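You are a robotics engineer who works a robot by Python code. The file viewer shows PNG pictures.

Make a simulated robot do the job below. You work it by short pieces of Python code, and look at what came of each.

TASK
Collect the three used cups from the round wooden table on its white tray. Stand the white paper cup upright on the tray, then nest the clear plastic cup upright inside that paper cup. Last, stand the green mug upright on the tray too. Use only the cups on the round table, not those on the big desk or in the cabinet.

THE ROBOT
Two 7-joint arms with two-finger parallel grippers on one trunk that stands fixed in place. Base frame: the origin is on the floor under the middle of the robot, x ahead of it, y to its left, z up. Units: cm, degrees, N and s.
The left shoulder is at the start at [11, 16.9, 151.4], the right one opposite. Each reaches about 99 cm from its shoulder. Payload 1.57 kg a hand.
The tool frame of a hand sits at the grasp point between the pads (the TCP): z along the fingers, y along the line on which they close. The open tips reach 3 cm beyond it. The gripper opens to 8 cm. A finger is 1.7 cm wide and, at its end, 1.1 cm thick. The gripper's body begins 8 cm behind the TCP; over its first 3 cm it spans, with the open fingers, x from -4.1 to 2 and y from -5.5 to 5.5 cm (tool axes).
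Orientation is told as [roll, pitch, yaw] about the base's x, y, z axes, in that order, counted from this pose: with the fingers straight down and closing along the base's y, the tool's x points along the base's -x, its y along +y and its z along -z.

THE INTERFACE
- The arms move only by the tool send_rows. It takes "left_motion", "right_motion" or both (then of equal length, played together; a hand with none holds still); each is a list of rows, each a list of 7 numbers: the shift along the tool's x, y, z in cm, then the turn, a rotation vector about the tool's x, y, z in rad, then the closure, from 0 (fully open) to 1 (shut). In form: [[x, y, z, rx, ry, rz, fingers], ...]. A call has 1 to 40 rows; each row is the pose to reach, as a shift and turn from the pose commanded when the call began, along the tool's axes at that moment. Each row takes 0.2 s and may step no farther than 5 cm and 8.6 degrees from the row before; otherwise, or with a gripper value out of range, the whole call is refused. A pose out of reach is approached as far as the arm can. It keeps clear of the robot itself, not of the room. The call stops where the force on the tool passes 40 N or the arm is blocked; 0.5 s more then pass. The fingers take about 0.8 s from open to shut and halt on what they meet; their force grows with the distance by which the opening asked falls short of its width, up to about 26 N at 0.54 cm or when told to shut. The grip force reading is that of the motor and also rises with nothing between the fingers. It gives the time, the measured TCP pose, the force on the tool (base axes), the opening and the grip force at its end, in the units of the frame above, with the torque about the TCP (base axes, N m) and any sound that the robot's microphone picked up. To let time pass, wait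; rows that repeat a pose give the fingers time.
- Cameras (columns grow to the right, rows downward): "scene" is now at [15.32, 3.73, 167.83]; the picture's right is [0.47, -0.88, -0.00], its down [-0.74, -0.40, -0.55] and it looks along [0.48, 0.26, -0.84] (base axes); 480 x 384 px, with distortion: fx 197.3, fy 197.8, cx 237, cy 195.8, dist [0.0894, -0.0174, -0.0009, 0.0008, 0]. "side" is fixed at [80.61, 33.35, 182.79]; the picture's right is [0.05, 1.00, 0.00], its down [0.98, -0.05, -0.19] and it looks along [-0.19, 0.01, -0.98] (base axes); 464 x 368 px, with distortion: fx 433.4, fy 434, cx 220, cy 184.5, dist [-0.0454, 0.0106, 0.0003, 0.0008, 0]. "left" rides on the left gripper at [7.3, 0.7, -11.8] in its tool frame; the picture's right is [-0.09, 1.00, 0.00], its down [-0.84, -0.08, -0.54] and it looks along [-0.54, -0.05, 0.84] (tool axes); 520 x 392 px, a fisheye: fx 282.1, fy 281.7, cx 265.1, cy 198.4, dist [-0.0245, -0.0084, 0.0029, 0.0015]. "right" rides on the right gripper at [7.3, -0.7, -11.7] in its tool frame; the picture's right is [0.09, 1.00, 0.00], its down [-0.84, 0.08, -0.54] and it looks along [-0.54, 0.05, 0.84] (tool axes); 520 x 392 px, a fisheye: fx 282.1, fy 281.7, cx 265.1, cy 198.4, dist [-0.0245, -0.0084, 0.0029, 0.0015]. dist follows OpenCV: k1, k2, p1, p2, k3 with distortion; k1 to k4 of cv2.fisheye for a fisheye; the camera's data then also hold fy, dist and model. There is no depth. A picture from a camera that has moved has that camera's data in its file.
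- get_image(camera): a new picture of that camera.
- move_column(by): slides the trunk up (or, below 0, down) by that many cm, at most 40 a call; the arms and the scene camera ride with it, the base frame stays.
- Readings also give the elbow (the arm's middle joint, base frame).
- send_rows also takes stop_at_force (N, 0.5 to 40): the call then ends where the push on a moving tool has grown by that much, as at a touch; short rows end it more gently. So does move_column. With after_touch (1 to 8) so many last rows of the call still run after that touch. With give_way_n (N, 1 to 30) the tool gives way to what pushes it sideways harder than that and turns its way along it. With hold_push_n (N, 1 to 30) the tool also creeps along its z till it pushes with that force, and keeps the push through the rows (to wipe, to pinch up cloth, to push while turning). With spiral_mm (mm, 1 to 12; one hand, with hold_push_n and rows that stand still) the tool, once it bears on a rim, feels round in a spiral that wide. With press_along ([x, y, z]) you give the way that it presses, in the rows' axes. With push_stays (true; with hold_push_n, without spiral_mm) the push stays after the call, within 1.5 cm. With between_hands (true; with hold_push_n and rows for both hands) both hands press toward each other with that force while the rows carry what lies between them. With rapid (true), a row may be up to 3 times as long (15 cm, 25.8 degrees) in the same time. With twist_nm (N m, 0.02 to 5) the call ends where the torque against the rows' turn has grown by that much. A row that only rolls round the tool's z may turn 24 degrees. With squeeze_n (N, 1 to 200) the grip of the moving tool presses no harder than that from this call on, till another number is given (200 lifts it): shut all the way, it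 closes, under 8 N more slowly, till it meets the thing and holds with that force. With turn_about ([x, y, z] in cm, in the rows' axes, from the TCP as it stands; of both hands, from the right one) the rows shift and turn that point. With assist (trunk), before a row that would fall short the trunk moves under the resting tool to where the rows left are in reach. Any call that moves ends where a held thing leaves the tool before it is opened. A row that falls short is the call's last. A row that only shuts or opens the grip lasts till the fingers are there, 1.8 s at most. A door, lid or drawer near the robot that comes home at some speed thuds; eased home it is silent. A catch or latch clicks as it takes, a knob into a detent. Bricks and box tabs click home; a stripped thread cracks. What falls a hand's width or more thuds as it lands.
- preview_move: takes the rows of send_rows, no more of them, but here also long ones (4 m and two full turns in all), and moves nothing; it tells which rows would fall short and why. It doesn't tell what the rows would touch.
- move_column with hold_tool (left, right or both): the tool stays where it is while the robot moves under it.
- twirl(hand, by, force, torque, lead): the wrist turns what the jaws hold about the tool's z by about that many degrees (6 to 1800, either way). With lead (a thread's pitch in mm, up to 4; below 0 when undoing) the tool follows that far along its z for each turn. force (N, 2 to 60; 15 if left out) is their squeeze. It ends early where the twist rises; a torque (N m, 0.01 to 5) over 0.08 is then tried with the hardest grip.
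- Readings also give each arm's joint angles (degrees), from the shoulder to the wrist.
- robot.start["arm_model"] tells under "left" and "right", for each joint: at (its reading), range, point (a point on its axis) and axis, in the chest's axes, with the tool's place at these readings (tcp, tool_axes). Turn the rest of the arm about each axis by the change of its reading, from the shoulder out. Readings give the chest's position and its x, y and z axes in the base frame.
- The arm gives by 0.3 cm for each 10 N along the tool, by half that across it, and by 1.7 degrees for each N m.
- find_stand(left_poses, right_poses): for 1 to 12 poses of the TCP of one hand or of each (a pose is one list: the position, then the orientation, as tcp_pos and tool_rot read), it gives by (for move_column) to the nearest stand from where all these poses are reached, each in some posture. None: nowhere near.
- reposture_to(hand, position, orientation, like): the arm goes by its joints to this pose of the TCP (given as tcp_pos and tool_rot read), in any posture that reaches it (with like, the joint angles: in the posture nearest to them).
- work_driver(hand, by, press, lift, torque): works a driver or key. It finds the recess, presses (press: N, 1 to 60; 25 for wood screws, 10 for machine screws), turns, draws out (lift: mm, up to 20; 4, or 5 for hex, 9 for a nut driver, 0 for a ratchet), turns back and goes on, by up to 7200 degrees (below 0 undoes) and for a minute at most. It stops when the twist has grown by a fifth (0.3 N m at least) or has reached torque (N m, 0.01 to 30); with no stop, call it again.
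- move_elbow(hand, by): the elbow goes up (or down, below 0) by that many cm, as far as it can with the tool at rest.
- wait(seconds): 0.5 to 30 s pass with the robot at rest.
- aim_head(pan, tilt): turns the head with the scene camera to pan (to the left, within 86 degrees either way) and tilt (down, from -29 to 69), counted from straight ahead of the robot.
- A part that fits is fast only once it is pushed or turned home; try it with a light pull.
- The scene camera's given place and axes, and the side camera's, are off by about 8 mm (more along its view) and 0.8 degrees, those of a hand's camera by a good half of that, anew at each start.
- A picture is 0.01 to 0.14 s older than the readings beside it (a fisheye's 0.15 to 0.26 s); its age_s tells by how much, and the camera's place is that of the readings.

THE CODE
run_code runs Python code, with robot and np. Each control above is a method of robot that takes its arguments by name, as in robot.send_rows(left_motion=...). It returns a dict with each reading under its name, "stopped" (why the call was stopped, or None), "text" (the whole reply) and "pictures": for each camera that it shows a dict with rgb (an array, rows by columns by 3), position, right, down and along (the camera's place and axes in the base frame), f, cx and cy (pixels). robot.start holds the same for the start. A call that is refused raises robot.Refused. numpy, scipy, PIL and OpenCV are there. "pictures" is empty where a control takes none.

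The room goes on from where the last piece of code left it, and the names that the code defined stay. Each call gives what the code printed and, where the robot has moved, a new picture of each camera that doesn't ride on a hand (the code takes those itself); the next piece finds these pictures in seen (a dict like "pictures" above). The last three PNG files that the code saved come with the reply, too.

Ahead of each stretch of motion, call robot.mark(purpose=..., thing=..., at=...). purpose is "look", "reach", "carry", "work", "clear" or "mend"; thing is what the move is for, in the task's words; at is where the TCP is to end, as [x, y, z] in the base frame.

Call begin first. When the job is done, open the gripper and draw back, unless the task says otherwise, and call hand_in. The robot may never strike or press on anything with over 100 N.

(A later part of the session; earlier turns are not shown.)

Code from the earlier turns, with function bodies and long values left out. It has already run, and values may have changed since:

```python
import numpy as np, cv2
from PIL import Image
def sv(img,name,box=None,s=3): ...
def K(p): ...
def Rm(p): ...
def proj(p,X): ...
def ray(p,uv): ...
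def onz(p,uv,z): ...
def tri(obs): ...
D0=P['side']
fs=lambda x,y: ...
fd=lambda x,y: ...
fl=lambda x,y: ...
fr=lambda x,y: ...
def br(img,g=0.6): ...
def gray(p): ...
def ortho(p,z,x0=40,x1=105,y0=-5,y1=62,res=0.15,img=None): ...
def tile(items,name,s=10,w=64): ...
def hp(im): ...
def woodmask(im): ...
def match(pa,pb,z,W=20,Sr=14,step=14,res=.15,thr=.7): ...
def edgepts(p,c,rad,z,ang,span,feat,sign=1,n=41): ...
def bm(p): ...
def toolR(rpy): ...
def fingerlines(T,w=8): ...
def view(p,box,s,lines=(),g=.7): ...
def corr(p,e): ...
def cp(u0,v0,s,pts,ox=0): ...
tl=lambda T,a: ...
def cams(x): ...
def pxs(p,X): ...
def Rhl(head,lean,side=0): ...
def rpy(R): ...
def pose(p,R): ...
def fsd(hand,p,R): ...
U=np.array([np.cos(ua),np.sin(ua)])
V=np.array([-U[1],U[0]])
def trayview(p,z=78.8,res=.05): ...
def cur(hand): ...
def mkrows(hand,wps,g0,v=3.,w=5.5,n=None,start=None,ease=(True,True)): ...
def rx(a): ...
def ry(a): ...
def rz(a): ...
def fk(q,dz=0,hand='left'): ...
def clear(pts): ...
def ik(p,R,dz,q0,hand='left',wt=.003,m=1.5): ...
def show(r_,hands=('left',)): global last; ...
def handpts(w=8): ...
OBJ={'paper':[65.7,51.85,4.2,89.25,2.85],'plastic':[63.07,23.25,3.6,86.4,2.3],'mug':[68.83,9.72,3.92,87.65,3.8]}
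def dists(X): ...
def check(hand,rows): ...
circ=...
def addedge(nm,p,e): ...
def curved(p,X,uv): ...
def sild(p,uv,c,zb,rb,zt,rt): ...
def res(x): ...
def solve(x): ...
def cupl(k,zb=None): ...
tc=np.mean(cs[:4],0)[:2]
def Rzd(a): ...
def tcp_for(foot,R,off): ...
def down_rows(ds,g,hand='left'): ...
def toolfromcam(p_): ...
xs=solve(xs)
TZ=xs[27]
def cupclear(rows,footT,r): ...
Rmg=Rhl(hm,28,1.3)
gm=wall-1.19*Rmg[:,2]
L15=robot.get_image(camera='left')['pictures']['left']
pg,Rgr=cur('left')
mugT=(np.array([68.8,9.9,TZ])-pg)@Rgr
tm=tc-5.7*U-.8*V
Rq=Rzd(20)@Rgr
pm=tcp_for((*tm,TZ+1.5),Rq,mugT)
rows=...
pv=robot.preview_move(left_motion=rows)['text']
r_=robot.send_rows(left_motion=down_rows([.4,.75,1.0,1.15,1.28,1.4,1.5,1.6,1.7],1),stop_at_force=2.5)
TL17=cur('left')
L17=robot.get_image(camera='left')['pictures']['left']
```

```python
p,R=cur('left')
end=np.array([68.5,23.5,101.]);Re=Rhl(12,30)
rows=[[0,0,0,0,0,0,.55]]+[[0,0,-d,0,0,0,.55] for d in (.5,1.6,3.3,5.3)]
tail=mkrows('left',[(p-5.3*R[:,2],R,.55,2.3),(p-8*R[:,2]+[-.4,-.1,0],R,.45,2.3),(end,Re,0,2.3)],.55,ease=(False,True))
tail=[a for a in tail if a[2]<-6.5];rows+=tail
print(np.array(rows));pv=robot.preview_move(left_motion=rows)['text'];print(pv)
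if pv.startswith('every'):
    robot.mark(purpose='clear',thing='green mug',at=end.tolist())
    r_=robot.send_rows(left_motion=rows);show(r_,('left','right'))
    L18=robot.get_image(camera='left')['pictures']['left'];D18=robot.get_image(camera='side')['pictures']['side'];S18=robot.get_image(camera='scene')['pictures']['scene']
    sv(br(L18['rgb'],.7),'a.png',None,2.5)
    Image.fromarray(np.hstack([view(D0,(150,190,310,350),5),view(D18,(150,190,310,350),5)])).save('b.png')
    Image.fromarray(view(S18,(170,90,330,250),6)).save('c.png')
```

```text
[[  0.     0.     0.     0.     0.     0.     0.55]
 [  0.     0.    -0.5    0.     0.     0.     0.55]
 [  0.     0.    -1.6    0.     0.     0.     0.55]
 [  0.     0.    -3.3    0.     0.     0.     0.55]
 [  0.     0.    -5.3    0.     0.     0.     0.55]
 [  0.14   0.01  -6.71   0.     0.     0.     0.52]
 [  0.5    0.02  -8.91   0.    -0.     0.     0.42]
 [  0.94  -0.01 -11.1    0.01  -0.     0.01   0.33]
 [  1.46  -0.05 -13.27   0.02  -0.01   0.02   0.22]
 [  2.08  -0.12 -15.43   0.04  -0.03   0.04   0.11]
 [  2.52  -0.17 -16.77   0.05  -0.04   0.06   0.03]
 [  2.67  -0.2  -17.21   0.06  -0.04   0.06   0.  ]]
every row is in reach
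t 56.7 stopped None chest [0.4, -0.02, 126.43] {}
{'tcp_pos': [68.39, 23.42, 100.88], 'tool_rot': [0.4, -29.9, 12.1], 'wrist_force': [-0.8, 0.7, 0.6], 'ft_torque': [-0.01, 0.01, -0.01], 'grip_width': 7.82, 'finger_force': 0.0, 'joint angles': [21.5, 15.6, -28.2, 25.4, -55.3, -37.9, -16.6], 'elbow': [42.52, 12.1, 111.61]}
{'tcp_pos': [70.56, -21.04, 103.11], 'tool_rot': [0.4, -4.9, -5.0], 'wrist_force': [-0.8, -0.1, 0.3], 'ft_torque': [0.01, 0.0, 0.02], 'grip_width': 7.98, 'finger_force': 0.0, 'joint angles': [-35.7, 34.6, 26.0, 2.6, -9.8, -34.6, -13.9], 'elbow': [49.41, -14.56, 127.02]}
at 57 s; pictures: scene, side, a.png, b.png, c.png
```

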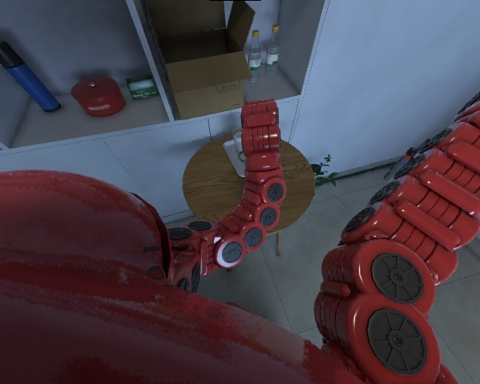

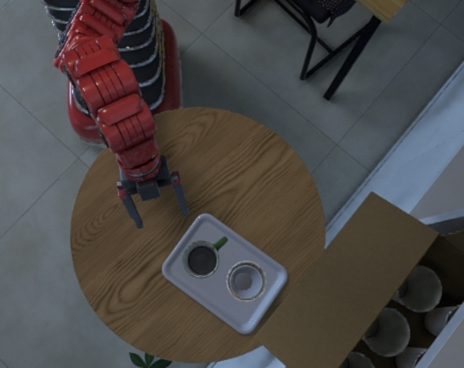

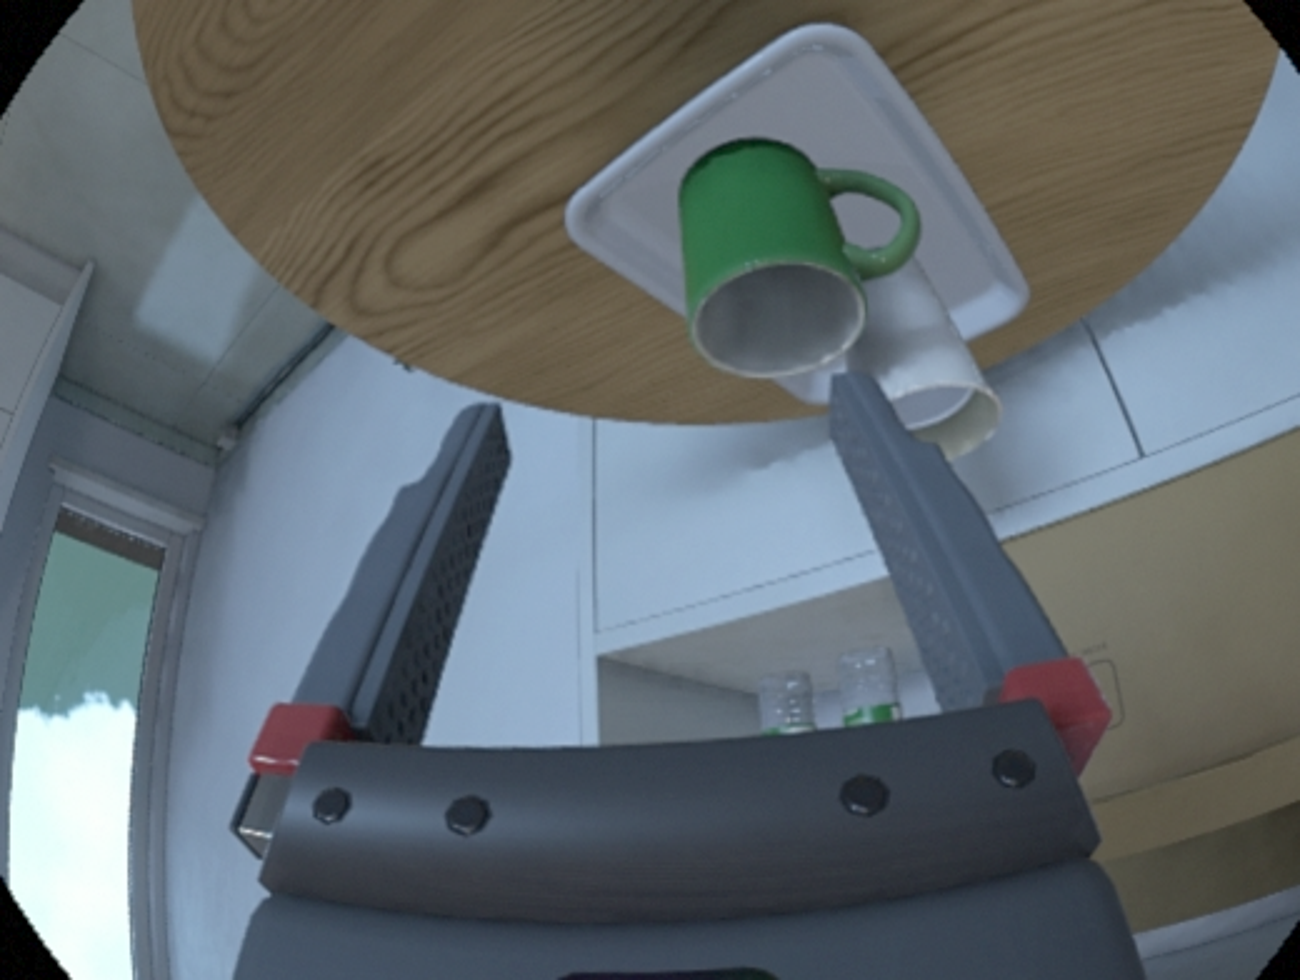

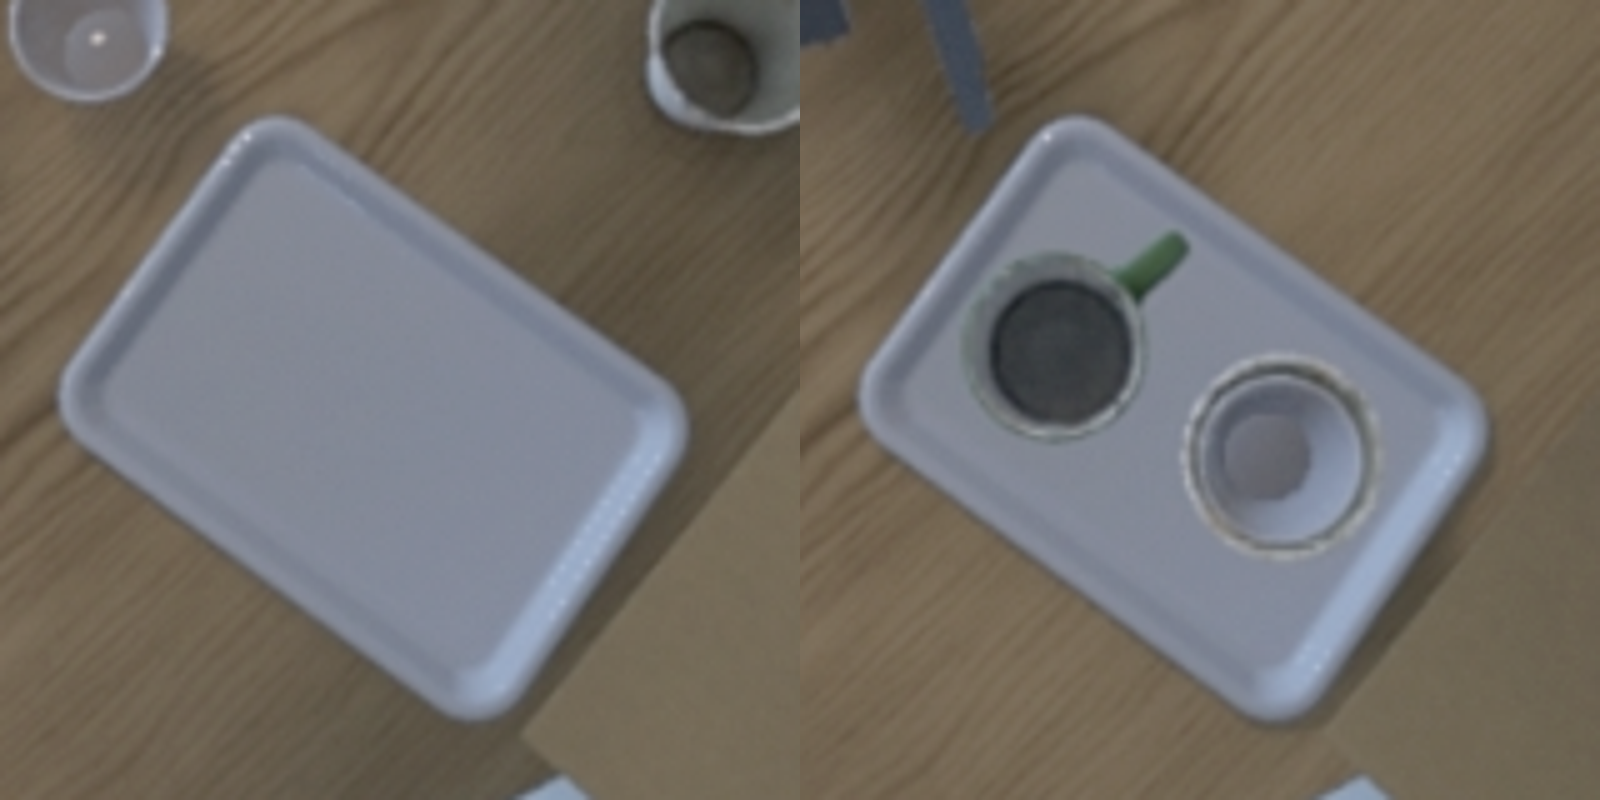

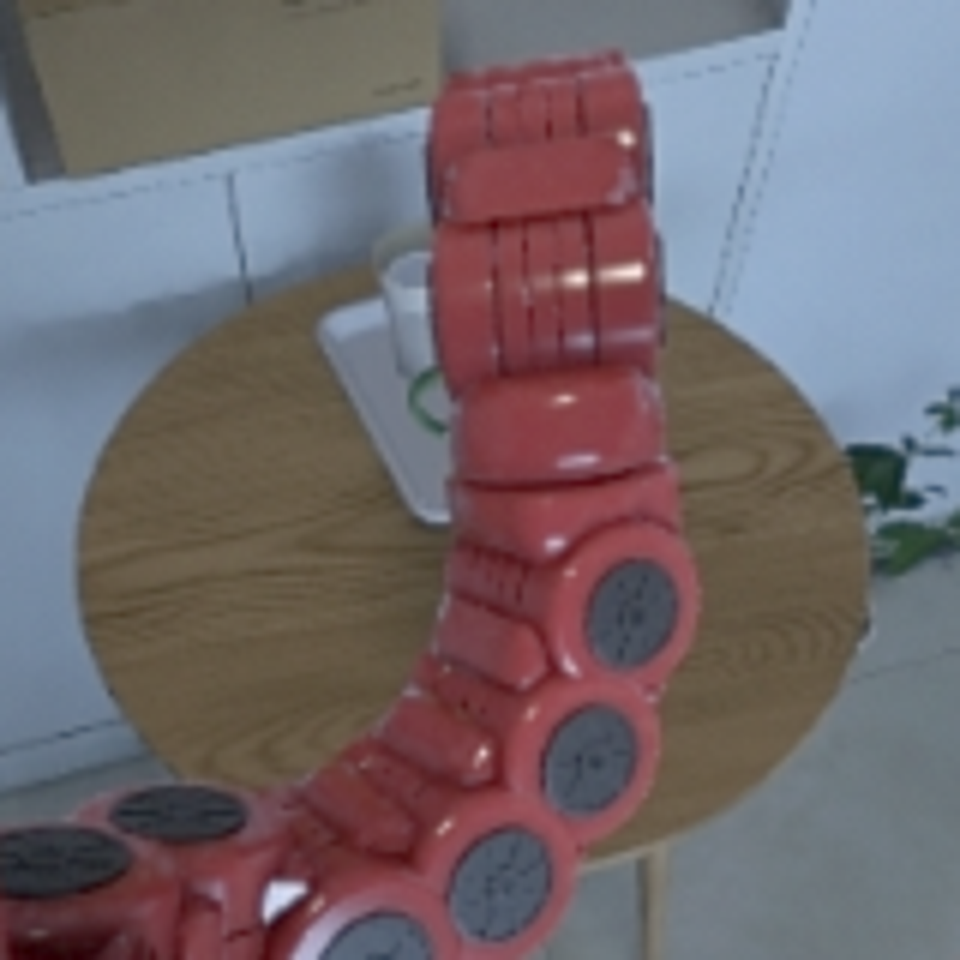

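Request:
hand_in()

```text
Handed in.
```

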